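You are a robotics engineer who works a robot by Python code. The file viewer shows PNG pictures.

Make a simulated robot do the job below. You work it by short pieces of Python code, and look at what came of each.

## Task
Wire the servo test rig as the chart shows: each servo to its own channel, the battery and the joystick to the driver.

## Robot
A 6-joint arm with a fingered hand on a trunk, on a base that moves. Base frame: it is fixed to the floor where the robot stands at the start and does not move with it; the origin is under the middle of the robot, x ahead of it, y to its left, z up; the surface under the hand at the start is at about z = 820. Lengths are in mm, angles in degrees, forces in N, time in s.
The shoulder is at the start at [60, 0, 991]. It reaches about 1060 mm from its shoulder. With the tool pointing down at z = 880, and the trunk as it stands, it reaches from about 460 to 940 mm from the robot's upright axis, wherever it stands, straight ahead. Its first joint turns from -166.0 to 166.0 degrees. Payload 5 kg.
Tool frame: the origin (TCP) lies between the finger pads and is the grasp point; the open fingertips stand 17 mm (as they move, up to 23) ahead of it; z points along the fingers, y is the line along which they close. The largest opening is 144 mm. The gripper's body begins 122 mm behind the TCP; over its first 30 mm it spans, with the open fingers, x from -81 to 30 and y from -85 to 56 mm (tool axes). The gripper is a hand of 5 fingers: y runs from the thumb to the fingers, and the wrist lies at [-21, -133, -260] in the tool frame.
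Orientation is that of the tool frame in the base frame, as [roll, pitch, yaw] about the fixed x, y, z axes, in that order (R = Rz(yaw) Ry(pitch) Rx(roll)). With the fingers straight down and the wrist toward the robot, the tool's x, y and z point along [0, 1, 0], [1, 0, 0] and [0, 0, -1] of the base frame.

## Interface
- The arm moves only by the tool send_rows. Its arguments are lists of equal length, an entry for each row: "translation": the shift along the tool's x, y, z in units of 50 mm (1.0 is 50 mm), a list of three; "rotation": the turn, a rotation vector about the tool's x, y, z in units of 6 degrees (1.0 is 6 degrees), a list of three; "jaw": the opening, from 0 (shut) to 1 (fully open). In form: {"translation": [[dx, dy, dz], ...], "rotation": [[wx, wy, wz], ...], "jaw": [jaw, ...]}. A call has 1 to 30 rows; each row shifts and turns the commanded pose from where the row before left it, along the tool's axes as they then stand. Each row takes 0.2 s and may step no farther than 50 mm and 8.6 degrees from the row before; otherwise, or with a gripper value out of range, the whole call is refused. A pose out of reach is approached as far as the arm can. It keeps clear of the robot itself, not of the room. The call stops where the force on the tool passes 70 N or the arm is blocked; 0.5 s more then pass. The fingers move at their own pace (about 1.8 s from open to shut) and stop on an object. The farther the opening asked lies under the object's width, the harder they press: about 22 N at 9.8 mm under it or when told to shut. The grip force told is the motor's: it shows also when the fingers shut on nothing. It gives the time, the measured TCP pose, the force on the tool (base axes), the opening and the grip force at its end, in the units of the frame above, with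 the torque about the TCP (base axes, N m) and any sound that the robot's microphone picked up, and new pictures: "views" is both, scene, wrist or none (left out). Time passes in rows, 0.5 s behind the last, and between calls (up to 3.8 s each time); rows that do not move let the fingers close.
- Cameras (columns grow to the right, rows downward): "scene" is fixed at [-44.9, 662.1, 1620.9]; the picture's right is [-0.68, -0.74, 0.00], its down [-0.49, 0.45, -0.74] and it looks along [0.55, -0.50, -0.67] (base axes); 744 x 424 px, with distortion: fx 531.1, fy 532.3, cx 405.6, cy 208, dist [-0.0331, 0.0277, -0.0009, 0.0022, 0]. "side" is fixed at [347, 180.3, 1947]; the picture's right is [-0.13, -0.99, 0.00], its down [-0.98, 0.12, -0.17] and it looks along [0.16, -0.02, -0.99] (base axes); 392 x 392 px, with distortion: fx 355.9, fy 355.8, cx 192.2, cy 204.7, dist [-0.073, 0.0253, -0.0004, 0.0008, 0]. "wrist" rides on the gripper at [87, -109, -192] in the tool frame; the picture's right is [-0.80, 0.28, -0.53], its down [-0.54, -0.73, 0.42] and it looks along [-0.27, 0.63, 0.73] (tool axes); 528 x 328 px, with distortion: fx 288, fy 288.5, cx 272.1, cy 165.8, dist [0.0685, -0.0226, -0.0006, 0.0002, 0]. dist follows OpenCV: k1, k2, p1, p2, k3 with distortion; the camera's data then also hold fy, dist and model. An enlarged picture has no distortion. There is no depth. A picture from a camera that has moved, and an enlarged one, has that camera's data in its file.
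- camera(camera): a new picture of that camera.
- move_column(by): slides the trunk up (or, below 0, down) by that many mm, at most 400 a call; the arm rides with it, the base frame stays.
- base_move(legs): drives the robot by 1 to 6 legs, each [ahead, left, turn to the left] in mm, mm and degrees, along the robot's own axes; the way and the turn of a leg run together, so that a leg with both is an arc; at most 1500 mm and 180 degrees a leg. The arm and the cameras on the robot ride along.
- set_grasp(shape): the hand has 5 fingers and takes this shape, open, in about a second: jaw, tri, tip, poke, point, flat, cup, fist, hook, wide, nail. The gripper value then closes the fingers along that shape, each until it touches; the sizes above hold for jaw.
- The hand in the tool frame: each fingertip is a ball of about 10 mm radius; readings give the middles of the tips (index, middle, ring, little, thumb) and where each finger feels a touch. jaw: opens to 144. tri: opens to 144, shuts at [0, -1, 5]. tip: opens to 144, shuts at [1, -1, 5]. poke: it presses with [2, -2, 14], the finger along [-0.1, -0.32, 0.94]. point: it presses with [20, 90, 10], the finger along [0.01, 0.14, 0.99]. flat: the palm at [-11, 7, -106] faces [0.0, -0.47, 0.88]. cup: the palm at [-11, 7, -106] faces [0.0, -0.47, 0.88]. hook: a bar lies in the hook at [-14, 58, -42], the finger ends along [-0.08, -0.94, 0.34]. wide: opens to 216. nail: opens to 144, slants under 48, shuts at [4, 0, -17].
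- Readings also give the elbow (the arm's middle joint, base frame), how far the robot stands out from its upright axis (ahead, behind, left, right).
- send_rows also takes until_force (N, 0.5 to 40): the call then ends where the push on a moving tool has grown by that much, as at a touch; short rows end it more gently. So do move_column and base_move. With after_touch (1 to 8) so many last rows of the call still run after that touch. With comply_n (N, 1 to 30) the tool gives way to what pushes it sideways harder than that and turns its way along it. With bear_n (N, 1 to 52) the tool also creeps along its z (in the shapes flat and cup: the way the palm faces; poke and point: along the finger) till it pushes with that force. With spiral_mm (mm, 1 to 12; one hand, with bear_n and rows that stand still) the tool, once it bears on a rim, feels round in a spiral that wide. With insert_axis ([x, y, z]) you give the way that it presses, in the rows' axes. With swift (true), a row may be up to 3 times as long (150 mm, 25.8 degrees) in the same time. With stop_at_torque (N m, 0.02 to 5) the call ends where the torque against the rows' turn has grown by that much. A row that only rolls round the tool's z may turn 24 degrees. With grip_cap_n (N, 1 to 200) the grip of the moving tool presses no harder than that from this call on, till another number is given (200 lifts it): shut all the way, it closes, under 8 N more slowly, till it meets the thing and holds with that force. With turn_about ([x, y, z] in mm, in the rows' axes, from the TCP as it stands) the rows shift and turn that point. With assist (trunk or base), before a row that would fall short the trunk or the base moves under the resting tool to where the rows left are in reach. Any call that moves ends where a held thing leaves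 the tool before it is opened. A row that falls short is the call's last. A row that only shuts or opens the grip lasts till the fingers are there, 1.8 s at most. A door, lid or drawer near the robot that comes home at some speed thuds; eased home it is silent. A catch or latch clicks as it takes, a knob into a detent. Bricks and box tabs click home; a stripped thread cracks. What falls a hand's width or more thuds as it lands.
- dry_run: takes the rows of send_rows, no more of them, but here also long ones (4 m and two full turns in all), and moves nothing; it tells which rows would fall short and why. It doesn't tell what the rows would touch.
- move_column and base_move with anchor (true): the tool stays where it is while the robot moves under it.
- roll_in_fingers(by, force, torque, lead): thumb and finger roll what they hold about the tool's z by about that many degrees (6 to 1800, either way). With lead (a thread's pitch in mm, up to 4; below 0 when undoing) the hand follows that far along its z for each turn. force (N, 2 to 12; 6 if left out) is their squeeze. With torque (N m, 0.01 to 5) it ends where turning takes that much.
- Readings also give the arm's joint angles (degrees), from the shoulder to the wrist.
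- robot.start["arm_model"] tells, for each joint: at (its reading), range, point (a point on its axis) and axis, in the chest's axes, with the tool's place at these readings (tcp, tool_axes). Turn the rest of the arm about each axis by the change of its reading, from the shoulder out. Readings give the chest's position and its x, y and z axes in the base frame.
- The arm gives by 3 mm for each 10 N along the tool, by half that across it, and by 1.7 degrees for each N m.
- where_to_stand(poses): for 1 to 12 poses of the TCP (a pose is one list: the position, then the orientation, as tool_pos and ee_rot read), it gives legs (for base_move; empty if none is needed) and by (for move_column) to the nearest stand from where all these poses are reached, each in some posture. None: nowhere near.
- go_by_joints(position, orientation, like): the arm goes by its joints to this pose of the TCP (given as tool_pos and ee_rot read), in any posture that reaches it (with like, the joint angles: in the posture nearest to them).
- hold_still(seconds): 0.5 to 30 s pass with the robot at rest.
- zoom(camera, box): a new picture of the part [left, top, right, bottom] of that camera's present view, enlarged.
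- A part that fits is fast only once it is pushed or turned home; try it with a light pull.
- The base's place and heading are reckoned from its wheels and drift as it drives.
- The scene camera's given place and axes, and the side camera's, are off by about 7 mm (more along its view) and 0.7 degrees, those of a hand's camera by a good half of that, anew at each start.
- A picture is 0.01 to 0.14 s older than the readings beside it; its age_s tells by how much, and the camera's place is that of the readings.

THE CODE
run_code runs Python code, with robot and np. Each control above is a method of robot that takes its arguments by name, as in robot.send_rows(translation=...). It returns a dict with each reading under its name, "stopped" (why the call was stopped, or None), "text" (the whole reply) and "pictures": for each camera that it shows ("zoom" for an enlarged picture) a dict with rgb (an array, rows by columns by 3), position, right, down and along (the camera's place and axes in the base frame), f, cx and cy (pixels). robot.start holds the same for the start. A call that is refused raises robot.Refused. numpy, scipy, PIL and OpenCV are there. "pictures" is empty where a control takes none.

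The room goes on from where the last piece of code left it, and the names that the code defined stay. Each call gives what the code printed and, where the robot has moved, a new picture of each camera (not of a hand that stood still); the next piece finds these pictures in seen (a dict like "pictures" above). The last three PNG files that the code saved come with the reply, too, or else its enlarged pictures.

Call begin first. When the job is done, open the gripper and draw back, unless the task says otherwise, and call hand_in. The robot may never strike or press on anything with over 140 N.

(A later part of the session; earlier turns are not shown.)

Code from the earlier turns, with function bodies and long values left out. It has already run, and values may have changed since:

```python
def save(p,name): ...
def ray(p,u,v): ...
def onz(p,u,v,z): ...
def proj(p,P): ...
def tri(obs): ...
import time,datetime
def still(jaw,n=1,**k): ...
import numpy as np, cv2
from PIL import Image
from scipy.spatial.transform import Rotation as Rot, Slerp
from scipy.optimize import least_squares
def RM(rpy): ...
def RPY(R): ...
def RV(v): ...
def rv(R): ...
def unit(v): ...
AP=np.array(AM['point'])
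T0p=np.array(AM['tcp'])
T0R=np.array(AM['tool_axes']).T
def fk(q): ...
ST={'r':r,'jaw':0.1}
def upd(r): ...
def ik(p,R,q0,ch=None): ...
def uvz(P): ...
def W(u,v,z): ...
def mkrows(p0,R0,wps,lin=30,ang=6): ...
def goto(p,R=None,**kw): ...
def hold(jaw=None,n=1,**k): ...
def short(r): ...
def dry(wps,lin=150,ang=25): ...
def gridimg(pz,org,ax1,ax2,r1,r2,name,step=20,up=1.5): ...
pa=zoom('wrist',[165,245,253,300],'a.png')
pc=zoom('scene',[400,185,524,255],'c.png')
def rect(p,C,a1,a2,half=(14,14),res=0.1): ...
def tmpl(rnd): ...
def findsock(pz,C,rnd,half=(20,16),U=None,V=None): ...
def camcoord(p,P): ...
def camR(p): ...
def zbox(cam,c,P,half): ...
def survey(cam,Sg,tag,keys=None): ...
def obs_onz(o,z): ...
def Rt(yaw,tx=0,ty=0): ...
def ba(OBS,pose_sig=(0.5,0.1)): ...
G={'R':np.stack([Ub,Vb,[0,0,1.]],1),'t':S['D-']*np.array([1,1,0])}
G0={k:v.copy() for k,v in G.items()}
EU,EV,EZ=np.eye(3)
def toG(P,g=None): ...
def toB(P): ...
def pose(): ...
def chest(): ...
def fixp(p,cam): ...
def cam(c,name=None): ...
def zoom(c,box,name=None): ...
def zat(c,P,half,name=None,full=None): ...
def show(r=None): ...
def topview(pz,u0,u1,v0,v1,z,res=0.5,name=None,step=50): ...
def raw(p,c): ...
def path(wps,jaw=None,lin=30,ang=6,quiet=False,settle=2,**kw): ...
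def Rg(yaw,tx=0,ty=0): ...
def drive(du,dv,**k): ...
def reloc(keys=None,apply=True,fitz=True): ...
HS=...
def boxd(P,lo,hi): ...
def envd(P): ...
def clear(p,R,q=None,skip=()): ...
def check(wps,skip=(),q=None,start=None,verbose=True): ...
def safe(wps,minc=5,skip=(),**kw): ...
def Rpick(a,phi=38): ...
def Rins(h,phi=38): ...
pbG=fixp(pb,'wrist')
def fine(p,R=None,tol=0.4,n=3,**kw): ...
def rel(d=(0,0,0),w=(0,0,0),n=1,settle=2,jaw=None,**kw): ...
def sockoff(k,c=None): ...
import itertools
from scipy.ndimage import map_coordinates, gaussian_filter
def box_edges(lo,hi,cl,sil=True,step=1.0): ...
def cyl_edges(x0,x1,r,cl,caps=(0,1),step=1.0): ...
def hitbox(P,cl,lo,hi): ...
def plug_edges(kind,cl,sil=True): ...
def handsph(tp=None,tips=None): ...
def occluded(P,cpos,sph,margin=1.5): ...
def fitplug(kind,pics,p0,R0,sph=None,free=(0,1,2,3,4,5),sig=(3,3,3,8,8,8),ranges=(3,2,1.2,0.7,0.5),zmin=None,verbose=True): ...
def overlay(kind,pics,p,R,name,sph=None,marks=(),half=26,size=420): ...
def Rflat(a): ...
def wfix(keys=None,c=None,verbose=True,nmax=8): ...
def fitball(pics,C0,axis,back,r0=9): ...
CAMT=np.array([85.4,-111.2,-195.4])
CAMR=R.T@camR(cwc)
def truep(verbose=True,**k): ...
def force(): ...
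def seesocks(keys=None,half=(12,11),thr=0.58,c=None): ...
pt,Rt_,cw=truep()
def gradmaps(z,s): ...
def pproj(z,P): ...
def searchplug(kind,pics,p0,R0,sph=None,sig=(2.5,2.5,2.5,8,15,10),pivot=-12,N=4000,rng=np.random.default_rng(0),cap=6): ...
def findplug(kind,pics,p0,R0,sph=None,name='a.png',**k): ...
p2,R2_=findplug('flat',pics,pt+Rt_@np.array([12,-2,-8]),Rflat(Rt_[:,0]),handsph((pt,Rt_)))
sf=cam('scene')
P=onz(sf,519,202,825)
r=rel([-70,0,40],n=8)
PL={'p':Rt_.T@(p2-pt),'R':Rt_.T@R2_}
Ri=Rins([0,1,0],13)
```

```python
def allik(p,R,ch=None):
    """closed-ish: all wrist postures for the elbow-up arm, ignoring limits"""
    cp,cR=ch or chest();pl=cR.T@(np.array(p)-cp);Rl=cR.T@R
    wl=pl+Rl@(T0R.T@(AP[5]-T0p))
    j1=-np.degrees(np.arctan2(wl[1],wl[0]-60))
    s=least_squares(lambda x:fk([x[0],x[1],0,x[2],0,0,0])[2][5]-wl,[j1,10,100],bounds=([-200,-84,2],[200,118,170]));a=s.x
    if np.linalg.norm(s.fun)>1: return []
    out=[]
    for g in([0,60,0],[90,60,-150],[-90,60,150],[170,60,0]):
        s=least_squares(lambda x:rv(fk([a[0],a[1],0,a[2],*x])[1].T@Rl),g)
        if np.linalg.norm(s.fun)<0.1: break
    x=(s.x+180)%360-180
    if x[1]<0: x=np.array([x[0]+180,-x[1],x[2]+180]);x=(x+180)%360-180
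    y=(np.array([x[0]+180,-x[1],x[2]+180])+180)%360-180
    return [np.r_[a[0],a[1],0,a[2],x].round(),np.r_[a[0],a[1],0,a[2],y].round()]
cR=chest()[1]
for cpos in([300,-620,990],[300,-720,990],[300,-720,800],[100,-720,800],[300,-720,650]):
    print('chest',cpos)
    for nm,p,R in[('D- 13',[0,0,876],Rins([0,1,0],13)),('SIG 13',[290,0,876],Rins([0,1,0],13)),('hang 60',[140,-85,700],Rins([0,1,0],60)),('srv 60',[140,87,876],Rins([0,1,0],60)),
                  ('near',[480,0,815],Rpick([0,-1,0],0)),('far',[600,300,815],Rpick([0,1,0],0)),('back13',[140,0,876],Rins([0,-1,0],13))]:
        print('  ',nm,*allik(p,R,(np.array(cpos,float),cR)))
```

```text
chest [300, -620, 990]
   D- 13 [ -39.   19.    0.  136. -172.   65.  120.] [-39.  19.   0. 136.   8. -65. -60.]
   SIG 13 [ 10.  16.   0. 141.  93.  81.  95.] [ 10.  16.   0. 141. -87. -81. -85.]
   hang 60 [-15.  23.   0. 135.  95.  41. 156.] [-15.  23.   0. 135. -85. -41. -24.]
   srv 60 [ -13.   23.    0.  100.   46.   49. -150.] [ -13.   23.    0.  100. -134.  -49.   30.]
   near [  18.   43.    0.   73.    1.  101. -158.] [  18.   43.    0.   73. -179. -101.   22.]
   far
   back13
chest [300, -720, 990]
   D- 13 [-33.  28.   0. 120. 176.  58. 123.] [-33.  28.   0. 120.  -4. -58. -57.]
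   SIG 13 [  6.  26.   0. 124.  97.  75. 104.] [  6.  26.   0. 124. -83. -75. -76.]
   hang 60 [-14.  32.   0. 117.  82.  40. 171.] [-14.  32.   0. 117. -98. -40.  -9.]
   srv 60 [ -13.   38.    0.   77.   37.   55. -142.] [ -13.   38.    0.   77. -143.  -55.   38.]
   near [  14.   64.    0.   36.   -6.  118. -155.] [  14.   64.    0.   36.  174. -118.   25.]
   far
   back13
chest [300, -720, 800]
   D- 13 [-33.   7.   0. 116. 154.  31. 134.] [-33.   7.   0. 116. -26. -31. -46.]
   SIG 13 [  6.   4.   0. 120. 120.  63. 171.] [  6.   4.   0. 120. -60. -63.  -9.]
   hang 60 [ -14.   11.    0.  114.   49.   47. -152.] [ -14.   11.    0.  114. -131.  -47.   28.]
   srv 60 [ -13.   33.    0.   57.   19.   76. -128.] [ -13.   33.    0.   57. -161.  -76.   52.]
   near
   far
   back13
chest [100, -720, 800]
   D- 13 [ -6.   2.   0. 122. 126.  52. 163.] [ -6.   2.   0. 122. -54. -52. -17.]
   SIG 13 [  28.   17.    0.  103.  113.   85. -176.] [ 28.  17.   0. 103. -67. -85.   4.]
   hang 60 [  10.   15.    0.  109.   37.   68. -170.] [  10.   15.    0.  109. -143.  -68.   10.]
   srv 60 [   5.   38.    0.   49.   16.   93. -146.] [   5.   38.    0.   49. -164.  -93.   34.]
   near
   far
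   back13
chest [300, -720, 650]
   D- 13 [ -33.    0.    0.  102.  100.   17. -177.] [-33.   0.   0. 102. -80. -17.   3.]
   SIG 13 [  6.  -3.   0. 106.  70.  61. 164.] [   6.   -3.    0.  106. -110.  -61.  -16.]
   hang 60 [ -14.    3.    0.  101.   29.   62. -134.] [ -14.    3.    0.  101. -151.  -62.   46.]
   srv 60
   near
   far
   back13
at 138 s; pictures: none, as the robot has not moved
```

```python
def allik(p,R,ch=None):
    cp,cR=ch or chest();pl=cR.T@(np.array(p)-cp);Rl=cR.T@R
    wl=pl+Rl@(T0R.T@(AP[5]-T0p))
    j1=-np.degrees(np.arctan2(wl[1],wl[0]-60))
    s=least_squares(lambda x:fk([x[0],x[1],0,x[2],0,0,0])[2][5]-wl,[j1,10,100],bounds=([-200,-84,2],[200,118,170]));a=s.x
    if np.linalg.norm(s.fun)>1: return []
    out={}
    for g in itertools.product([0,120,-120],[70,-70],[0,120,-120]):
        sg=np.sign(g[1])
        if sg in out: continue
        s=least_squares(lambda x:rv(fk([a[0],a[1],0,a[2],*x])[1].T@Rl),g,max_nfev=25)
        if np.linalg.norm(s.fun)<0.1:
            x=(s.x+180)%360-180;out[np.sign(x[1])]=np.r_[a[0],a[1],0,a[2],x].round()
        if len(out)==2: break
    return [out[k] for k in(1,-1) if k in out]
for cpos in([300,-620,990],[400,-520,990],[300,-720,990],[300,-720,800],[100,-720,800]):
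    print('chest',cpos)
    for nm,p,R in[('D- 13',[0,0,876],Rins([0,1,0],13)),('SIG 13',[290,0,876],Rins([0,1,0],13)),('hang 60',[140,-85,700],Rins([0,1,0],60)),('srv 60',[140,87,876],Rins([0,1,0],60)),
                  ('near',[480,0,815],Rpick([0,-1,0],0)),('far',[600,300,815],Rpick([0,1,0],0)),('left',[412,-50,815],Rpick([-1,0,0],0)),('back13',[140,0,876],Rins([0,-1,0],13))]:
        print('  ',nm,*allik(p,R,(np.array(cpos,float),cR)))
```

```text
chest [300, -620, 990]
   D- 13 [-39.  19.   0. 136. 153.  65.  84.] [-39.  19.   0. 136.   8. -65. -60.]
   SIG 13 [ 10.  16.   0. 141.  93.  81.  95.] [ 10.  16.   0. 141. -40. -81. -38.]
   hang 60 [-15.  23.   0. 135.  95.  41. 156.] [-15.  23.   0. 135. -63. -41.  -3.]
   srv 60 [ -13.   23.    0.  100.   46.   49. -150.] [ -13.   23.    0.  100. -108.  -49.   56.]
   near [  18.   43.    0.   73.    1.  101. -158.] [  18.   43.    0.   73. -116. -101.   85.]
   far
   left [  9.   7.   0. 128.  45.  17. -67.] [   9.    7.    0.  128. -127.  -17.  121.]
   back13
chest [400, -520, 990]
   D- 13 [-62.  18.   0. 138. 179.  66.  73.] [-62.  18.   0. 138.  36. -66. -71.]
   SIG 13 [ -6.   4.   0. 160. 113.  81.  86.] [ -6.   4.   0. 160. -21. -81. -48.]
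   hang 60 [-37.  17.   0. 146. 129.  37. 142.] [-37.  17.   0. 146. -31. -37. -19.]
   srv 60 [ -27.   11.    0.  116.   56.   35. -144.] [ -27.   11.    0.  116. -106.  -35.   54.]
   near [  13.   24.    0.  105.   11.   85. -155.] [  13.   24.    0.  105. -120.  -85.   74.]
   far [ -5.  63.   0.  39. -66.  94.  65.] [ -5.  63.   0.  39. 170. -94. -58.]
   left [ -5. -12.   0. 148.  21.   9. -29.] [  -5.  -12.    0.  148. -155.   -9.  155.]
   back13
chest [300, -720, 990]
   D- 13 [-33.  28.   0. 120. 146.  58.  93.] [-33.  28.   0. 120.  -4. -58. -57.]
   SIG 13 [  6.  26.   0. 124.  97.  75. 104.] [  6.  26.   0. 124. -41. -75. -35.]
   hang 60 [-14.  32.   0. 117.  82.  40. 171.] [-14.  32.   0. 117. -77. -40.  12.]
   srv 60 [ -13.   38.    0.   77.   37.   55. -142.] [ -13.   38.    0.   77. -113.  -55.   67.]
   near [  14.   64.    0.   36.   -6.  118. -155.] [  14.   64.    0.   36. -107. -118.  105.]
   far
   left [  5.  19.   0. 111.  28.  19. -48.] [   5.   19.    0.  111. -142.  -19.  141.]
   back13
chest [300, -720, 800]
   D- 13 [-33.   7.   0. 116. 138.  31. 118.] [-33.   7.   0. 116. -26. -31. -46.]
   SIG 13 [  6.   4.   0. 120.  86.  63. 136.] [  6.   4.   0. 120. -60. -63.  -9.]
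   hang 60 [ -14.   11.    0.  114.   49.   47. -152.] [ -14.   11.    0.  114. -106.  -47.   53.]
   srv 60 [ -13.   33.    0.   57.   19.   76. -128.] [ -13.   33.    0.   57. -119.  -76.   95.]
   near
   far
   left [  5.   8.   0.  97.   2.  46. -34.] [   5.    8.    0.   97. -154.  -46.  170.]
   back13
chest [100, -720, 800]
   D- 13 [ -6.   2.   0. 122.  99.  52. 135.] [ -6.   2.   0. 122. -54. -52. -17.]
   SIG 13 [ 28.  17.   0. 103.  64.  85. 135.] [ 28.  17.   0. 103. -67. -85.   4.]
   hang 60 [  10.   15.    0.  109.   37.   68. -170.] [  10.   15.    0.  109. -106.  -68.   47.]
   srv 60 [   5.   38.    0.   49.   16.   93. -146.] [   5.   38.    0.   49. -108.  -93.   89.]
   near
   far
   left [ 25.  22.   0.  79.  10.  59. -61.] [  25.   22.    0.   79. -138.  -59.  150.]
   back13
at 138 s; pictures: none, as the robot has not moved
```

```python
def jwps(p1,R1,qlike,n=24,q0=None,start=None,bump=0):
    cp,cR=chest();q0=np.array(ST['r']['joint angles']) if q0 is None else q0
    p0,R0=start or pose();q0,_=ik(p0,R0,q0);q1,e=ik(p1,R1,qlike);print('q1',q1.round(),round(e,1))
    a=q0[[0,1,3]];out=[]
    for t in np.linspace(0,1,n+1)[1:]:
        w=q0[4:]+(q1[4:]-q0[4:])*t;p=p0+(np.array(p1)-p0)*t+EZ*bump*np.sin(np.pi*t)
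        a=least_squares(lambda x:cR@fk([x[0],x[1],0,x[2],*w])[0]+cp-p,a).x
        out.append((p,cR@fk([a[0],a[1],0,a[2],*w])[1],np.r_[a[0],a[1],0,a[2],w]))
    return out
def jgo(p1,R1,qlike,n=24,minc=20,run=True,bump=0,**kw):
    J=jwps(p1,R1,qlike,n,bump=bump);c=min(clear(p,R,q)[0] for p,R,q in J);Q=np.array([j[2] for j in J])
    print('clear',c,'J2min',Q[:,1].min().round(),'J4max',Q[:,3].max().round(),'min tool z-down',min(-j[1][2,2] for j in J).round(2))
    wps=[j[:2] for j in J];t=dry(wps);print(t.split('\n')[0])
    if run and c[0]>minc and t.startswith('every row'): return path(wps,ang=8,**kw)
    return J
J=jgo([380,-20,1150],Ri,[10,0,0,110,-41,-75,-35],run=False)
for p,R,q in J[::3]: print(p,R[:,0],R[:,2],q.round())
```

```text
q1 [ 25. -13.   0. 125. -70. -82.  12.] 0.0
clear (160.0, 'wallR', 'h37') J2min -28.0 J4max 141.0 min tool z-down 0.22
every row is in reach
[ 434.89  -31.96 1091.64] [-1.  -0.  -0.1] [ 0.1   0.05 -0.99] [  7.  -8.   0. 104.  -4.  52. -37.]
[ 427.73  -30.4  1099.25] [-0.93 -0.07 -0.36] [ 0.33  0.22 -0.92] [  1. -16.   0. 114. -13.  35. -31.]
[ 420.57  -28.84 1106.87] [-0.82 -0.11 -0.56] [ 0.48  0.41 -0.78] [ -2. -22.   0. 125. -21.  17. -24.]
[ 413.41  -27.28 1114.48] [-0.69 -0.12 -0.71] [ 0.53  0.58 -0.61] [ -1. -26.   0. 133. -30.  -0. -18.]
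[ 406.25  -25.72 1122.09] [-0.56 -0.12 -0.82] [ 0.52  0.72 -0.46] [  3. -28.   0. 139. -38. -18. -12.]
[ 399.09  -24.16 1129.7 ] [-0.43 -0.13 -0.89] [ 0.45  0.83 -0.33] [  9. -27.   0. 141. -47. -36.  -5.]
[ 391.93  -22.6  1137.31] [-0.29 -0.16 -0.94] [ 0.32  0.91 -0.25] [ 16. -24.   0. 139. -55. -53.   1.]
[ 384.77  -21.04 1144.93] [-0.13 -0.2  -0.97] [ 0.14  0.97 -0.22] [ 22. -18.   0. 132. -64. -71.   8.]
at 138 s; pictures: scene, wrist, side
```

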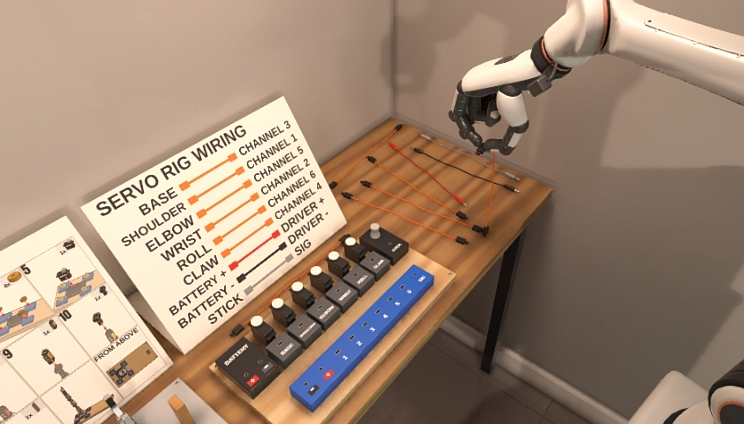

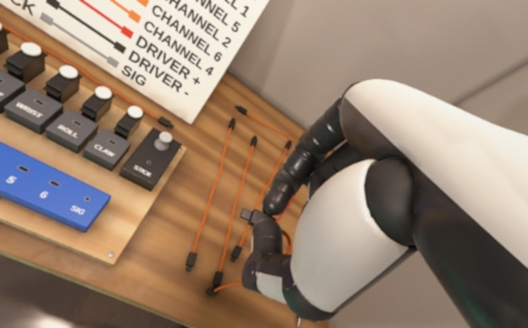

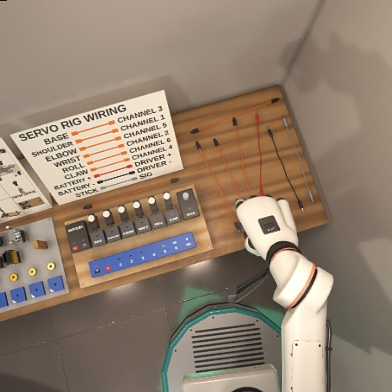

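```python
rel([0,0,50],n=5)
r=jgo([420,50,1160],Ri,[20,0,0,110,-70,-80,10],n=28)
print(ST['r'].get('touch'),ST['r']['fingertips'])
p,R=pose()
zat('scene',p+[0,0,-140],190,'a.png');zat('side',p+[20,0,-20],80,'b.png');zat('scene',p+[0,0,0],55,'c.png');
```

```text
q1 [ 24.  -0.   0. 111. -70. -81.  13.] 0.0
clear (120.0, 'wallR', 'h37') J2min -22.0 J4max 131.0 min tool z-down 0.22
every row is in reach
t 145.9 p [ 418.4    48.63 1158.9 ] x [-0.   -0.23 -0.97] z [ 0.    0.97 -0.23] F [-0.41  0.58 -0.4 ] w 5.1 g 4.3 q [24.0, -0.7, 0.0, 111.0, -70.2, -81.4, 13.5] 
[[-0.9, 3.8, -6.2], None, None, None, [-2.9, -7.5, -6.7]] [[5.2, 12.0, -15.5], [-12.1, -3.7, -81.3], [-35.9, -8.2, -91.4], [-52.2, -8.5, -98.3], [3.0, -15.6, -17.9]]
at 148 s; pictures: scene, wrist, side, a.png, b.png, c.png
```

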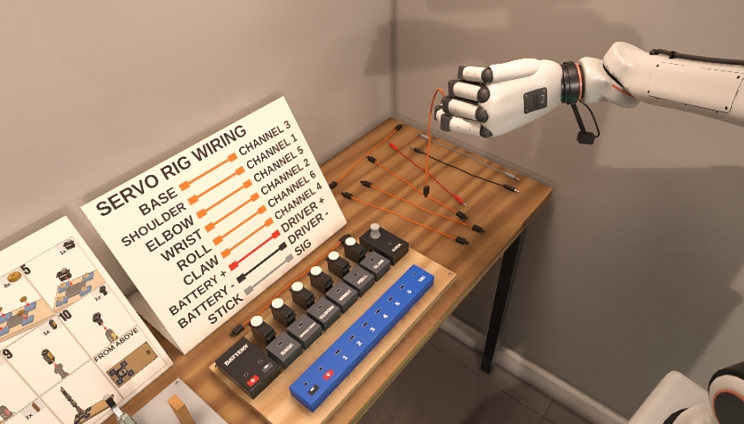

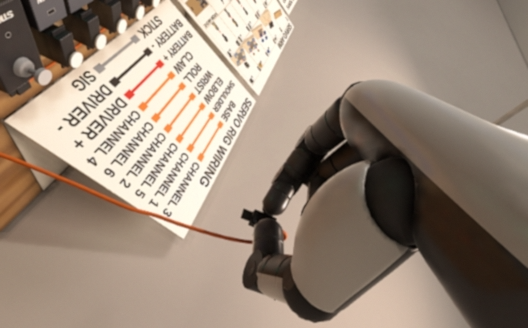

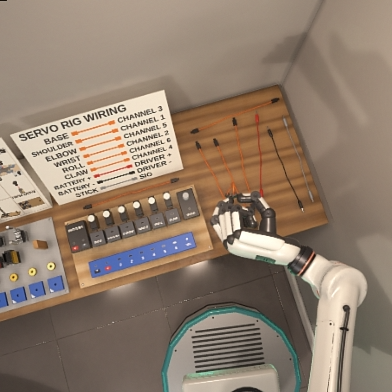

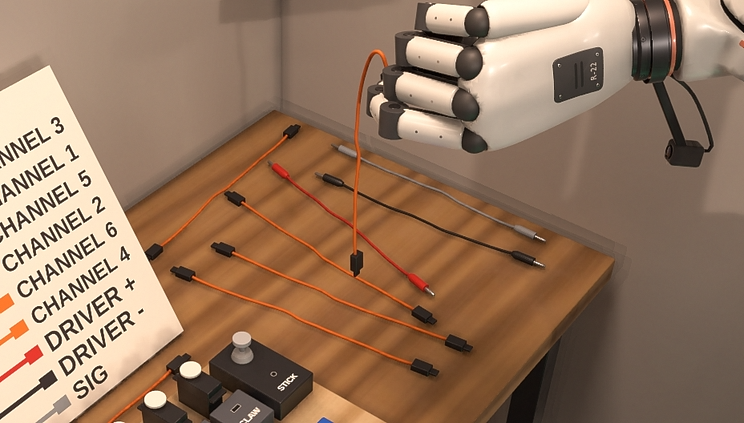

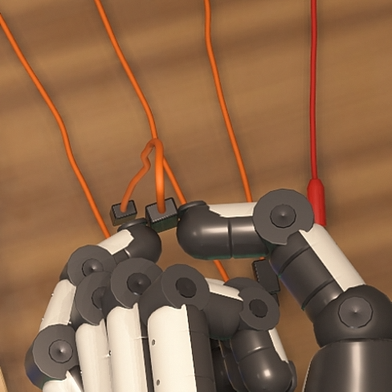

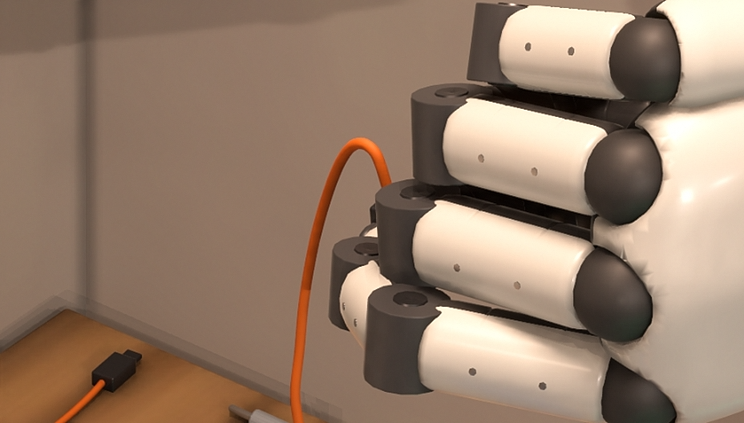

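```python
HS_tip=HS.copy();HS_nail=HS.copy()
HS_nail[:15]=[[5,12,-15.5,9.8],[5,22,-22,10],[5,34,-30,12],[7,41,-44,11],[9,48,-58,13],[10,47,-75,13],[11,46,-92,13],[12,46,-113,13],
[3,-15.5,-18,11],[3,-31,-17.5,11],[4,-48,-17,13],[5,-48,-42,13],[6,-47,-69,16],[10,-41,-108,24],[10,-42,-138,17]]
HS=HS_nail
def wonly():
    c=cam('wrist');Rt_=camR(c)@CAMR.T;return c['position']-Rt_@CAMT,Rt_,c
p,R=pose()
r=safe([([360,0,1130],Ri)],lin=15)
hold(n=5)
pt,Rt_,cw=truep()
C0=pt+Rt_@PL['p']
pics=[zat('side',C0,20),cw(zat('wrist',C0,20))]
p2,R2_=findplug('flat',pics,C0,Rt_@PL['R'],handsph((pt,Rt_)),sig=(1.5,1.5,1.5,8,10,6))
print('in tool',Rt_.T@(p2-pt),Rt_.T@R2_)
```

```text
check: worst (136.9, 'wallR', 'h37', [404.0, 36.0, 1152.0]) maxjstep 3.9 ikerr 0.0 qend [ 20. -11.   0. 126. -69. -77.   7.] min|J6| 77.0
t 149.5 p [ 361.93    2.23 1128.3 ] x [ 0.   -0.23 -0.97] z [ 0.    0.97 -0.23] F [-0.07 -0.39  0.6 ] w 5.2 g 4.7 q [20.5, -10.4, 0.0, 125.1, -68.9, -77.3, 7.4] 
wfix ['CLAW', 'ROLL', 'WRIST', 'ELBOW', 'SHOULDER'] [-0.8  -1.21 -0.71 -0.12 -0.04 -0.15] rms 0.014
true [ 361.02    2.64 1127.81] minus reading [-1.16  0.15 -0.9 ] [-0.16 -0.04 -0.16]
fit [ 362.88   -5.24 1113.7 ] d [ 0.16 -0.49  0.08  0.1  -0.83  0.06] n [52, 68] rms 0.052
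score 127.1 axis [ 0.02 -0.1  -0.99] wide [1.   0.05 0.02]
in tool [15.54 -1.8  -4.46] [[ 0.99 -0.02  0.13]
 [-0.02 -1.   -0.05]
 [ 0.13  0.05 -0.99]]
at 152 s; pictures: scene, wrist, side, a.png
```

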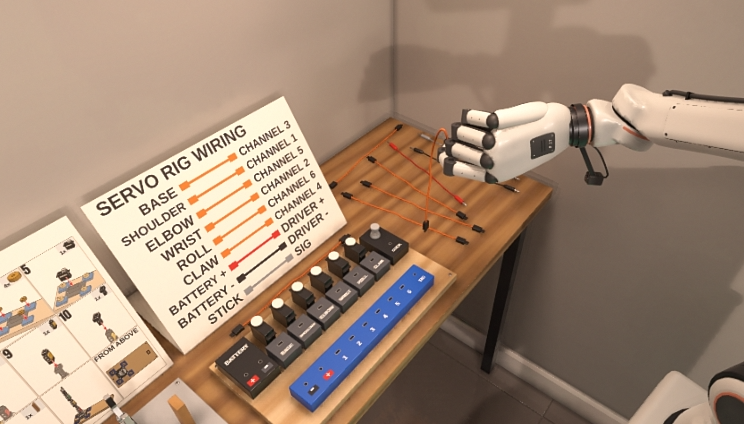

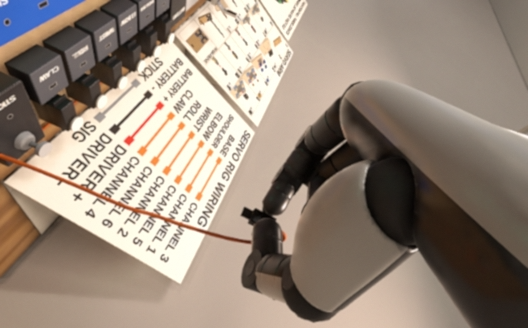

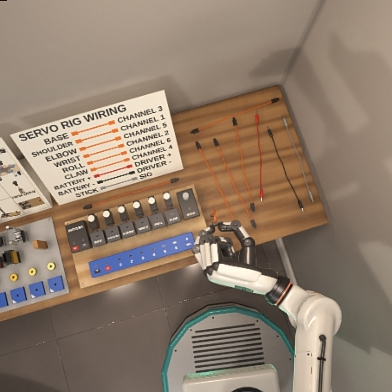

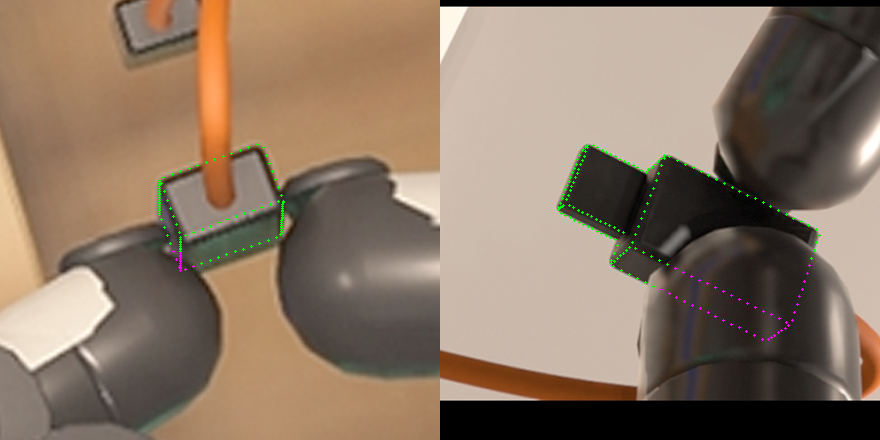

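```python
def inhand(kind,cams=('side','wrist'),sig=(1.2,1.2,1.2,6,8,5),name='a.png',keys=None):
    pt,Rt_,cw=truep(keys=keys);C0=pt+Rt_@PL['p']
    pics=[cw(zat('wrist',C0,20)) if c=='wrist' else zat(c,C0,20) for c in cams]
    p2,R2=findplug(kind,pics,C0,Rt_@PL['R'],handsph((pt,Rt_)),sig=sig,name=name)
    PL.update(p=Rt_.T@(p2-pt),R=Rt_.T@R2);a=PL['R'][:,0]
    print('in tool',PL['p'],'axis',a,'phi',round(np.degrees(np.arctan2(a[2],a[0])),1),'wide',PL['R'][:,1],'w',ST['r']['width'],'g',ST['r']['gripper_force'],ST['r'].get('touch'))
    return p2,R2,pt,Rt_
PL.update(p=Rt_.T@(p2-pt),R=Rt_.T@R2_)
r=hold(0.0,n=8,grip_cap_n=10)
p2,R2_,pt,Rt_=inhand('flat')
```

```text
wfix ['CLAW', 'ROLL', 'WRIST', 'ELBOW', 'SHOULDER'] [-0.7  -0.58 -1.24 -0.12  0.01 -0.1 ] rms 0.015
true [ 360.99    3.28 1127.46] minus reading [-1.18  0.78 -1.24] [-0.16  0.01 -0.11]
fit [ 363.15   -2.34 1113.36] d [ 0.02 -0.11  0.1   0.21 -0.31 -0.79] n [54, 71] rms 0.063
score 141.3 axis [ 0.05  0.05 -1.  ] wide [1.   0.05 0.05]
in tool [15.02 -2.11 -2.25] axis [ 0.96 -0.05  0.28] phi 16.3 wide [-0.06 -1.    0.04] w 4.8 g 10.0 [[-1.4, 5.0, -7.0], None, None, None, [-0.5, -7.7, -6.6]]
at 154 s; pictures: scene, wrist, side, a.png
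```

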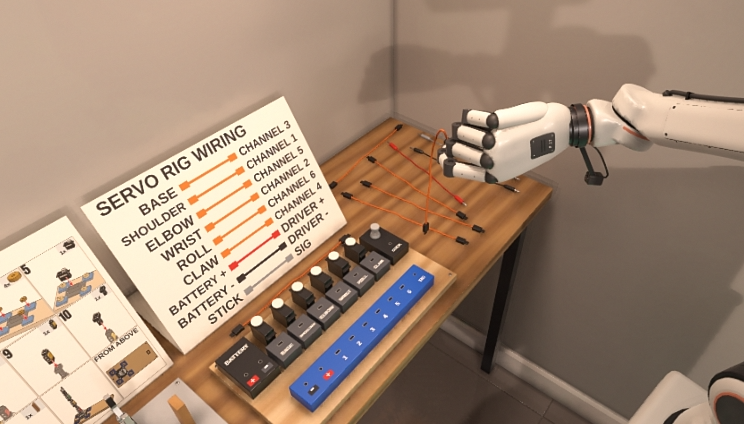

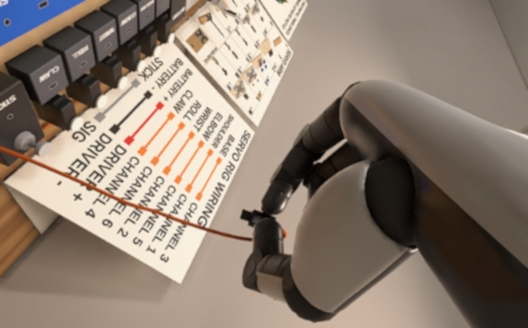

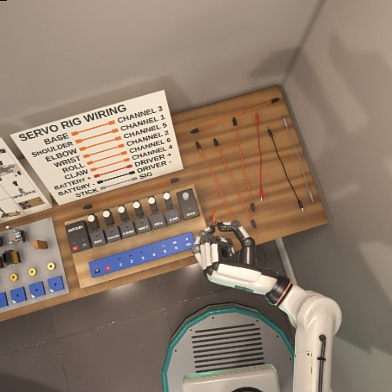

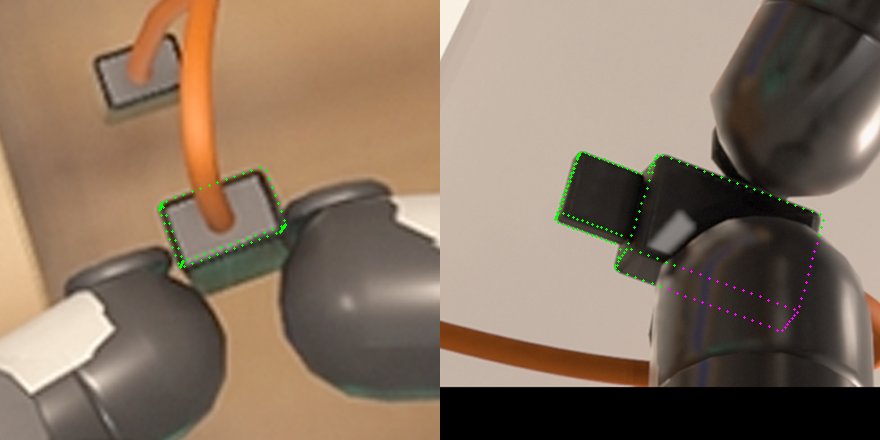

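```python
def edges2(kind,cl):
    L,T=plug_edges(kind,cl,True);N=np.zeros_like(L)
    if kind=='flat':
        cen=np.where((L[:,0]>0.3)[:,None],np.array([4,0,0.]),np.array([-10,0,0.]));N=L-cen
        L2,T2=plug_edges(kind,cl,False);keep=[not (np.abs(L-l).sum(1)<1e-6).any() for l in L2]
        L=np.vstack([L,L2[keep]]);T=np.vstack([T,T2[keep]]);N=np.vstack([N,np.zeros((sum(keep),3))])
    else:
        cen=np.where((L[:,0]>0.3)[:,None],np.array([7,0,0.]),np.array([-9,0,0.]));N=L-cen
    return L,T,N
def searchplug(kind,pics,p0,R0,sph=None,sig=(2.5,2.5,2.5,8,15,10),pivot=-12,N=3000,rng=np.random.default_rng(0),pol=True,fixed=None):
    sig=np.array(sig,float);piv=p0+pivot*R0[:,0]
    if kind=='round': sig[3]=0
    def poses(X):
        Rr=R0@Rot.from_rotvec(X[:,3:],degrees=True).as_matrix();return piv+X[:,:3]-pivot*Rr[:,:,0],Rr
    best=np.zeros((1,6));sg=sig.copy();ims=[np.sqrt(z['rgb'].astype('f4'))*16 for z in pics]
    for it,blur in enumerate((0.7,0.5,0.35,0.25,0.2,0.17,0.15,0.15)):
        if it<2: X=best[rng.integers(len(best),size=N)]+rng.normal(size=(N,6))*sg
        else: X=best[rng.integers(len(best),size=N)]+rng.multivariate_normal(np.zeros(6),np.cov(best.T)*0.8+np.diag((sg*0.5)**2),size=N)
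        X[:len(best)]=best
        Pp,Rr=poses(X);pb,Rb=poses(best[:1]);score=0;tot=0
        for z,im0 in zip(pics,ims):
            sc_=z['f']/((p0-z['position'])@z['along']);s=max(blur*sc_,0.7);im=gaussian_filter(im0,(s,s,0));gy,gx=np.gradient(im,axis=(0,1))
            maps=np.stack([(gx*gx).sum(2),(gx*gy).sum(2),(gy*gy).sum(2),gx.sum(2)/1.73,gy.sum(2)/1.73],-1)
            L,T,No=edges2(kind,Rb[0].T@(z['position']-pb[0]))
            if sph is not None:
                ok=~occluded(pb[0]+L@Rb[0].T,z['position'],sph,-0.3);L,T,No=L[ok],T[ok],No[ok]
            if len(L)==0: continue
            P=pb[0]+L@Rb[0].T;q=pproj(z,P);t=pproj(z,P+0.1*T@Rb[0].T)-q;ln=np.linalg.norm(t,axis=1);t/=ln[:,None];wl=np.clip(ln/(0.1*sc_),0,1)
            n=np.stack([-t[:,1],t[:,0]],1);o=pproj(z,P+0.01*No@Rb[0].T)-q;sgn=np.sign((o*n).sum(1));sil=np.abs(No).sum(1)>0;n=n*np.where(sgn==0,1,sgn)[:,None]
            q=pproj(z,Pp[:,None]+np.einsum('nij,mj->nmi',Rr,L))
            x=np.clip(q[...,0],0,im.shape[1]-1.01);y=np.clip(q[...,1],0,im.shape[0]-1.01);xi=x.astype(int);yi=y.astype(int);fx=(x-xi)[...,None];fy=(y-yi)[...,None]
            m=(maps[yi,xi]*(1-fx)+maps[yi,xi+1]*fx)*(1-fy)+(maps[yi+1,xi]*(1-fx)+maps[yi+1,xi+1]*fx)*fy
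            nx,ny=n[:,0],n[:,1];gn=np.sqrt(np.maximum(m[...,0]*nx*nx+2*m[...,1]*nx*ny+m[...,2]*ny*ny,0));gt=np.sqrt(np.maximum(m[...,0]+m[...,2]-gn*gn,0))
            g=gn-gt
            if pol:
                sp=m[...,3]*nx+m[...,4]*ny;usep=sil&((kind=='flat')|(L[:,0]<0.3));g=np.where(usep&(sp<0),0.4*g,g)
            v=np.clip(g*s,0,None);v=v/(v+12);w_=wl*np.where(sil,1,0.5)
            score=score+v@w_;tot+=w_.sum()
        score=score-0.5*((X/np.where(sig>0,sig,1))**2).sum(1)*0.3
        o=np.argsort(-score);best=X[o[:40]];sg=sg*0.45
    p,R=poses(best[:8].mean(0,keepdims=True));return p[0],R[0],score[o[0]]/max(tot,1)
def findplug(kind,pics,p0,R0,sph=None,name='a.png',**k):
    p,R,s=searchplug(kind,pics,p0,R0,sph,**k)
    print('plug',p,'d',p-p0,'score',round(s,2),'axis',R[:,0],'wide',R[:,1])
    if name: overlay(kind,pics,p,R,name,sph,half=22,size=440)
    return p,R
t0=time.time()
p2,R2_,pt,Rt_=inhand('flat',sig=(2,2,2,6,10,6));print(time.time()-t0)
```

```text
wfix ['CLAW', 'ROLL', 'WRIST', 'ELBOW', 'SHOULDER'] [-0.7  -0.58 -1.24 -0.12  0.01 -0.1 ] rms 0.015
true [ 360.99    3.28 1127.46] minus reading [-1.19  0.78 -1.24] [-0.16  0.01 -0.11]
plug [ 363.17   -2.37 1113.31] d [ 0.03 -0.04 -0.04] score 0.6 axis [ 0.06  0.05 -1.  ] wide [0.99 0.11 0.06]
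in tool [15.07 -2.13 -2.28] axis [ 0.96 -0.05  0.28] phi 16.1 wide [-0.08 -0.99  0.09] w 4.8 g 10.0 [[-1.4, 5.0, -7.0], None, None, None, [-0.5, -7.7, -6.6]]
14.034668445587158
at 154 s; pictures: a.png
```

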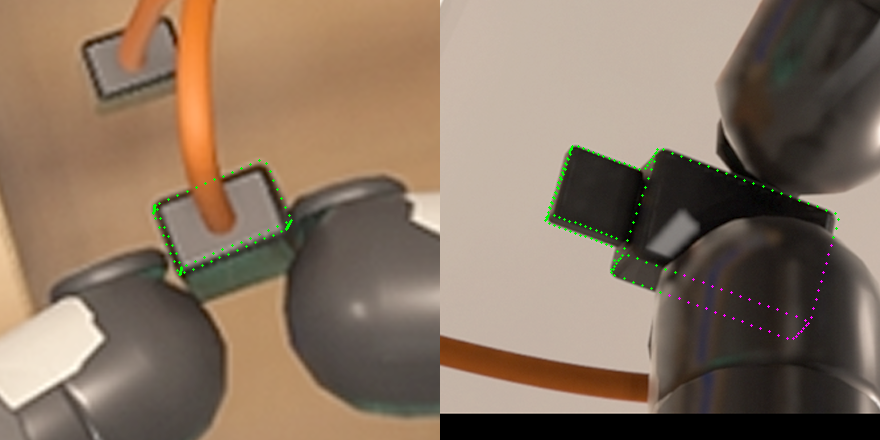

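```python
DIM=dict(bl=20,bw=6,bt=3.5,tl=8,tw=4,tt=1.5,ch=0.5,rl=18,rr=4.5,pl=14,pr=1.75)
def flat_samples(D,step=1.0):
    L=[];T=[];N1=[];N2=[];part=[];I=np.eye(3)
    for pi,(lo,hi,st) in enumerate((([-D['bl'],-D['bw'],-D['bt']],[0,D['bw'],D['bt']],(18,10,6)),([0,-D['tw'],-D['tt']],[D['tl'],D['tw'],D['tt']],(11,11,4)))):
        for ax in range(3):
            b,c=[i for i in range(3) if i!=ax]
            for sb,sc_ in itertools.product((0,1),(0,1)):
                if pi==1 and b==0 and sb==0: continue
                for t in np.linspace(lo[ax]+0.8,hi[ax]-0.8,st[ax]):
                    P=np.zeros(3);P[ax]=t;P[b]=(lo,hi)[sb][b];P[c]=(lo,hi)[sc_][c]
                    L.append(P);T.append(I[ax]);N1.append(I[b]*(2*sb-1));N2.append(I[c]*(2*sc_-1));part.append(pi)
    return [np.array(a) for a in(L,T,N1,N2,part)]
def model_pts(kind,CL,D=None):
    """CL: (n,3) camera in plug frame -> points (n,m,3), tangents, outward normals, weights, silhouette flag"""
    D=D or DIM;n=len(CL)
    if kind=='flat':
        L,T,N1,N2,part=flat_samples(D);d=CL[:,None]-L[None];d/=np.linalg.norm(d,axis=2,keepdims=True)
        c1=(d*N1).sum(2);c2=(d*N2).sum(2);sil=(c1>0)!=(c2>0);inn=(c1>0)&(c2>0)
        No=np.cross(d,T[None]);ln=np.linalg.norm(No,axis=2);No/=ln[...,None]+1e-9;No*=np.sign((No*(N1+N2)).sum(2)+1e-9)[...,None]
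        r=D['ch'];P=L[None]-r*(N1+N2)[None]+r*np.where(sil[...,None],No,((N1+N2)*0.707)[None])
        w=(sil*1.0+inn*0.5*np.clip(np.minimum(c1,c2)/0.12,0,1))*ln
        c=CL.mean(0);h=np.where(part==1,hitbox(L+0.01*(N1+N2),c,[-D['bl'],-D['bw'],-D['bt']],[0,D['bw'],D['bt']]),hitbox(L,c,[0.1,-D['tw'],-D['tt']],[D['tl'],D['tw'],D['tt']]))
        return P,np.broadcast_to(T,P.shape),No,w*~h,sil
    m=CL*[0,1,1];dd=np.linalg.norm(m,axis=1);m=m/dd[:,None];nn=np.stack([0*dd,-m[:,2],m[:,1]],1);ex=np.array([1.,0,0]);P=[];T=[];No=[];Wt=[];S=[]
    sa=dd/np.linalg.norm(CL,axis=1);ca=CL[:,0]/np.linalg.norm(CL,axis=1);one=np.ones(n)
    def add(p,t,o,w,s=True): P.append(p);T.append(t+0*p);No.append(o);Wt.append(w*one);S.append(s&(one>0))
    for s in(-1,1):
        for t in np.linspace(-D['rl']+.5,-.8,16): add(t*ex+s*D['rr']*nn,ex,s*nn,sa)
        for t in np.linspace(.8,D['pl']-1,16): add(t*ex+s*D['pr']*nn,ex,s*nn,sa*((ca>0)|(t*sa>np.sqrt(D['rr']**2-D['pr']**2)*-ca+0.5)))
    for x,r,k in((0,D['rr'],11),(D['pl'],D['pr'],5)):
        for th in np.linspace(-1.2,1.2,k):
            sg=np.where(ca>0,-1,1)[:,None];o=sg*np.cos(th)*m+np.sin(th)*nn
            add((x-0.2)*ex+(r-.2)*o,-sg*np.sin(th)*m+np.cos(th)*nn,o+ex*0.5,0.8*((ca<0)|(x>0)|(abs(r*np.sin(th))>D['pr']+.4)))
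    return [np.stack(a,1) for a in(P,T,No,Wt,S)]
def mkmaps(z,s):
    im=gaussian_filter(np.sqrt(z['rgb'].astype('f4'))*16,(s,s,0));gy,gx=np.gradient(im,axis=(0,1))
    return np.stack([(gx*gx).sum(2),(gx*gy).sum(2),(gy*gy).sum(2),gx.sum(2),gy.sum(2)],-1).astype('f4')*np.array([s*s,s*s,s*s,s,s],'f4')
def pscore(kind,z,maps,Pp,Rr,sph,pol=True,D=None,mask=None):
    CL=np.einsum('nji,nj->ni',Rr,z['position']-Pp);L,T,No,w_,sil=model_pts(kind,CL,D)
    use=w_.max(0)>0
    if sph is not None: use&=~occluded(Pp[0]+L[0]@Rr[0].T,z['position'],sph,-0.5)
    L,T,No,w_,sil=L[:,use],T[:,use],No[:,use],w_[:,use],sil[:,use]
    if not use.any(): return np.zeros(len(Pp)),0
    RT=Rr.transpose(0,2,1);P=Pp[:,None]+L@RT;q=pproj(z,P)
    t=pproj(z,P[0]+0.1*T[0]@RT[0])-q[0];t/=np.linalg.norm(t,axis=1,keepdims=True)+1e-9;n=np.stack([-t[:,1],t[:,0]],1)
    o=pproj(z,P[0]+0.1*No[0]@RT[0])-q[0];n*=np.sign((o*n).sum(1)+1e-12)[:,None]
    m=np.concatenate([cv2.remap(maps[...,a:b].copy(),q[...,0].astype('f4'),q[...,1].astype('f4'),cv2.INTER_LINEAR) for a,b in((0,3),(3,5))],-1)
    nx,ny=n[:,0],n[:,1];gn=np.sqrt(np.maximum(m[...,0]*nx*nx+2*m[...,1]*nx*ny+m[...,2]*ny*ny,0));g=gn-np.sqrt(np.maximum(m[...,0]+m[...,2]-gn*gn,0))
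    if pol: g=np.where(sil&((kind=='flat')|(L[...,0]<0.3))&(m[...,3]*nx+m[...,4]*ny<0),0.5*g,g)
    v=np.clip(g,0,None);v=v/(v+10)
    return ((v-0.08)*w_).sum(1),w_[0].sum()
def searchplug(kind,pics,p0,R0,sph=None,sig=(2.5,2.5,2.5,8,15,10),pivot=-12,N=1500,pol=True,seed=0,blurs=(0.8,0.6,0.45,0.35,0.28,0.22,0.2,0.17,0.15,0.15),D=None):
    rng=np.random.default_rng(seed);sig=np.array(sig,float);piv=p0+pivot*R0[:,0]
    if kind=='round': sig[3]=0
    def poses(X):
        Rr=R0@Rot.from_rotvec(X[:,3:],degrees=True).as_matrix();return piv+X[:,:3]-pivot*Rr[:,:,0],Rr
    best=np.zeros((1,6))
    for it,blur in enumerate(blurs):
        n=N*3 if it==0 else N
        X=best[rng.integers(len(best),size=n)]+(rng.normal(size=(n,6))*sig if it==0 else rng.multivariate_normal(np.zeros(6),np.cov(best.T)*0.5+np.diag((sig*0.02)**2),size=n))
        X[:len(best)]=best;Pp,Rr=poses(X);score=0;tot=0
        for z in pics:
            s=max(blur*z['f']/((p0-z['position'])@z['along']),0.7);a,b=pscore(kind,z,mkmaps(z,s),Pp,Rr,sph,pol,D);score=score+a;tot+=b
        score=score-0.15*((X/np.where(sig>0,sig,1))**2).sum(1)
        o=np.argsort(-score);best=X[o[:40]]
    p,R=poses(best[:8].mean(0,keepdims=True));return p[0],R[0],score[o[0]]/max(tot,1)
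def overlay(kind,pics,p,R,name,sph=None,marks=(),half=22,size=440):
    out=[]
    for z in pics:
        c=proj(z,p-3*R[:,0])[0];sc_=z['f']/((p-z['position'])@z['along']);k=size/(2*half*sc_)
        A=np.array([[k,0,size/2-k*c[0]],[0,k,size/2-k*c[1]]]);im=cv2.warpAffine(z['rgb'],A,(size,size),flags=cv2.INTER_CUBIC)
        im=(255*(im/255.)**0.7).astype('u1')
        L,T,No,w_,sil=model_pts(kind,(R.T@(z['position']-p))[None]);P=p+L[0][w_[0]>0]@R.T
        oc=np.zeros(len(P),bool) if sph is None else occluded(P,z['position'],sph,-0.5)
        for q,o in zip(proj(z,P)*k+A[:,2],oc): cv2.circle(im,(int(round(q[0])),int(round(q[1]))),1,(255,0,255) if o else (0,255,0),-1)
        for m in marks:
            q=proj(z,m)[0]*k+A[:,2];cv2.drawMarker(im,(int(q[0]),int(q[1])),(255,255,0),cv2.MARKER_CROSS,8,1)
        out.append(im)
    Image.fromarray(np.hstack(out)).save(name)
# refine dimensions on the earlier wrist zooms (each with its own pose)
Gs=dict(G);G.update(G0);paG=fixp(pa,'wrist');G.update(Gs)
from scipy.optimize import minimize
sets=[]
for z,P0,a in((pbG,[453.9,-11.7,823.5],[0.15,-1,0]),(paG,[517.5,32.3,823],[-0.1,-1,0]),(raw(pc,'scene'),[452,-13,823],[0.15,-1,0]),(raw(pc,'scene'),[517,32,823],[-0.1,-1,0])):
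    p,R,s=searchplug('flat',[z],np.array(P0,float),Rflat(a),sig=(2,2,0.01,.01,.01,6));print(p,s);sets.append([z,mkmaps(z,1.0),p,R])
for it in range(2):
  for key in('tt','tw','tl','bt','bw','bl','ch'):
    vals=DIM[key]+np.arange(-0.3,0.31,0.1);sc2=[]
    for v in vals:
        D=dict(DIM);D[key]=v;t=0
        for z,mp,p,R in sets:
            X=np.array(list(itertools.product(np.arange(-.4,.41,.1),repeat=2)));t+=pscore('flat',z,mp,p+np.c_[X,0*X[:,0]],np.repeat(R[None],len(X),0),None,True,D)[0].max()
        sc2.append(t)
    DIM[key]=round(float(vals[int(np.argmax(sc2))]),2)
  print(DIM)
overlay('flat',[sets[0][0]],sets[0][2],sets[0][3],'b.png')
t0=time.time()
p2,R2_,pt,Rt_=inhand('flat',sig=(2,2,2,6,10,6));print(time.time()-t0)
```

```text
[454.09 -11.69 823.5 ] 0.4475746898926165
[517.7  30.9 823. ] 0.4614647102918382
[453.64 -11.12 823.  ] 0.4998322795729392
[517.33  31.8  823.  ] 0.45720657961551053
{'bl': 20.0, 'bw': 6.0, 'bt': 3.5, 'tl': 7.7, 'tw': 4.0, 'tt': 1.2, 'ch': 0.6, 'rl': 18, 'rr': 4.5, 'pl': 14, 'pr': 1.75}
{'bl': 20.0, 'bw': 5.9, 'bt': 3.6, 'tl': 7.7, 'tw': 4.0, 'tt': 1.1, 'ch': 0.6, 'rl': 18, 'rr': 4.5, 'pl': 14, 'pr': 1.75}
wfix ['CLAW', 'ROLL', 'WRIST', 'ELBOW', 'SHOULDER'] [-0.69 -0.57 -1.25 -0.12  0.02 -0.1 ] rms 0.015
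true [ 360.99    3.29 1127.45] minus reading [-1.18  0.79 -1.25] [-0.16  0.01 -0.11]
plug [ 364.77   -5.37 1112.85] d [ 1.59 -3.   -0.45] score 0.55 axis [ 0.12 -0.09 -0.99] wide [0.99 0.1  0.11]
in tool [16.2  -3.73 -5.1 ] axis [ 0.98 -0.12  0.14] phi 8.1 wide [-0.13 -0.99  0.07] w 4.8 g 10.0 [[-1.4, 5.0, -7.0], None, None, None, [-0.5, -7.7, -6.6]]
13.70760989189148
at 154 s; pictures: b.png, a.png
```

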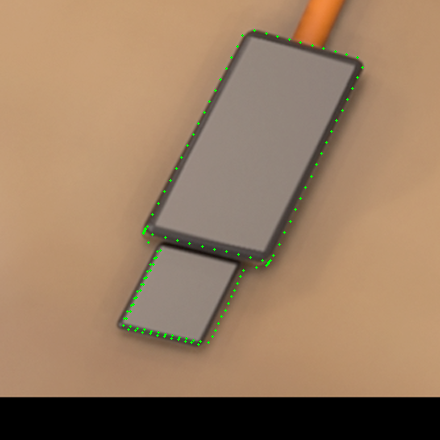

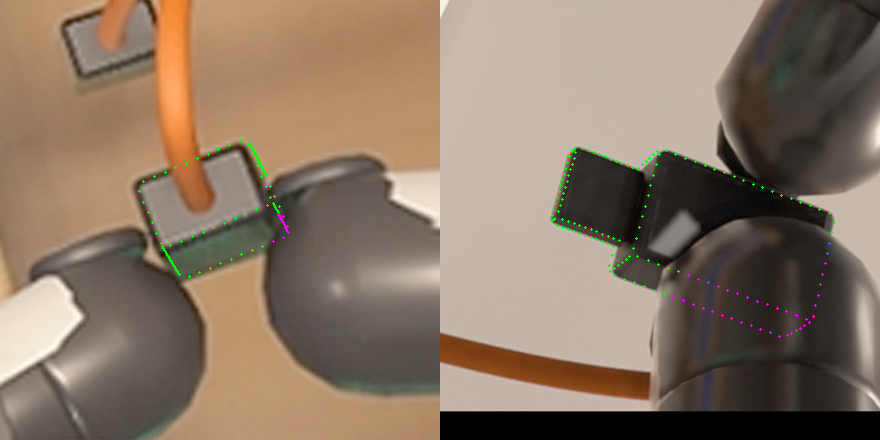

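```python
DIM.update(bw=6.0,bt=3.5,tl=7.8,tw=4.1,tt=1.25,ch=0.55)
RPT=np.array([[0,1,0],[0,0,-1],[-1,0,0.]])   # plug axes when seated: x down, y along u
print(RPT[:,0],RPT[:,1],np.linalg.det(RPT))
Ri=Rins([0,1,0],9)
drive(-20,-135)
hold(n=3);show()
wps=[([250,-135,1080],Ri),([150,-135,905],Ri)]
check(wps);print(dry(wps+[([74,0,905],Ri),([74,0,875],Ri)]).split('\n')[0])
```

```text
[ 0.  0. -1.] [1. 0. 0.] 1.0
drive None [-322.3, 77.5, 0.0] [ 281.62 -756.13  991.  ]
t 157.3 p [ 341.63 -133.89 1127.5 ] x [ 0.   -0.22 -0.97] z [-0.    0.97 -0.22] F [-0.2   0.03  0.5 ] w 4.8 g 9.7 q [20.6, -10.2, 0.0, 125.2, -68.6, -77.6, 6.9] 
check: worst (97.7, 'table', 'h10', [150.0, -135.0, 905.0]) maxjstep 4.6 ikerr 0.0 qend [-11.  12.   0. 145. -19. -76. -48.] min|J6| 66.0
every row is in reach
at 159 s; pictures: scene, wrist, side
```

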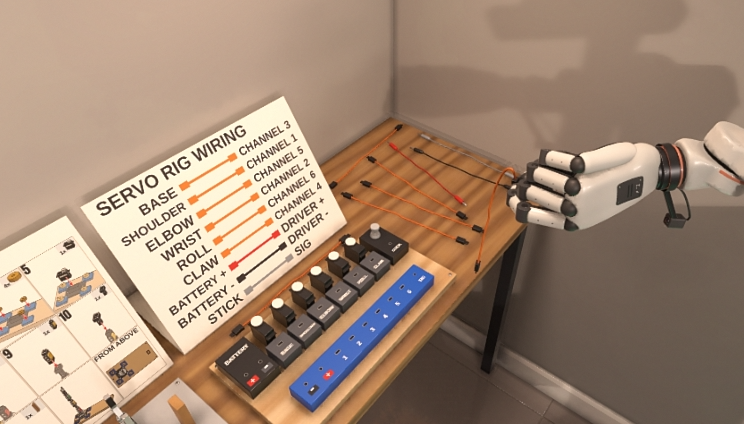

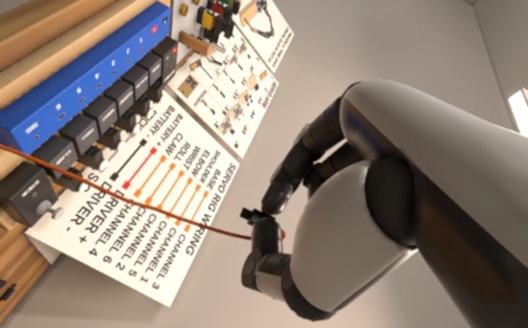

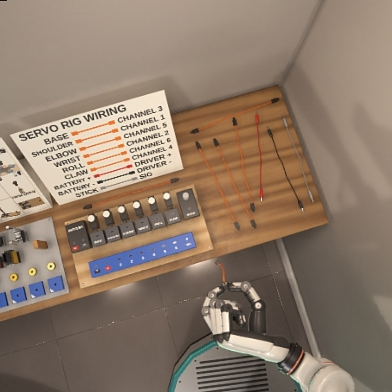

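```python
def sync(keys=None):
    pt,Rt_,cw=truep(keys=keys)
    if cw.n>=3:
        p,R=pose();yaw=rv(R@Rt_.T)[2];G['R']=G['R']@RV([0,0,yaw*0.7]);p,R=pose();G['t']=G['t']+G['R']@(p-pt)
    return cw.n
sync()
r=safe([([250,-135,1080],Ri),([150,-130,910],Ri)],lin=15)
hold(n=5)
p,R=pose()
zat('scene',[150,-90,820],130,'a.png');zat('side',[150,-80,880],90,'b.png');
```

```text
wfix ['SIG', '5', '3', '2', 'WRIST', 'ELBOW', 'BASE'] [-1.81 -2.64 -2.28  0.01 -0.05 -0.25] rms 0.022
true [ 341.32 -134.15 1127.55] minus reading [-0.31 -0.26  0.04] [-0.09 -0.05 -0.35]
check: worst (98.4, 'table', 'h10', [150.0, -130.0, 910.0]) maxjstep 5.0 ikerr 0.0 qend [-11.  12.   0. 144. -20. -75. -48.] min|J6| 66.0
t 163.9 p [ 150.16 -129.03  910.75] x [-0.   -0.16 -0.99] z [-0.    0.99 -0.16] F [ 0.68 -0.73  0.9 ] w 2.7 g 10.2 q [-10.8, 11.7, 0.0, 143.8, -20.1, -75.1, -47.5]
at 166 s; pictures: scene, wrist, side, a.png, b.png
```

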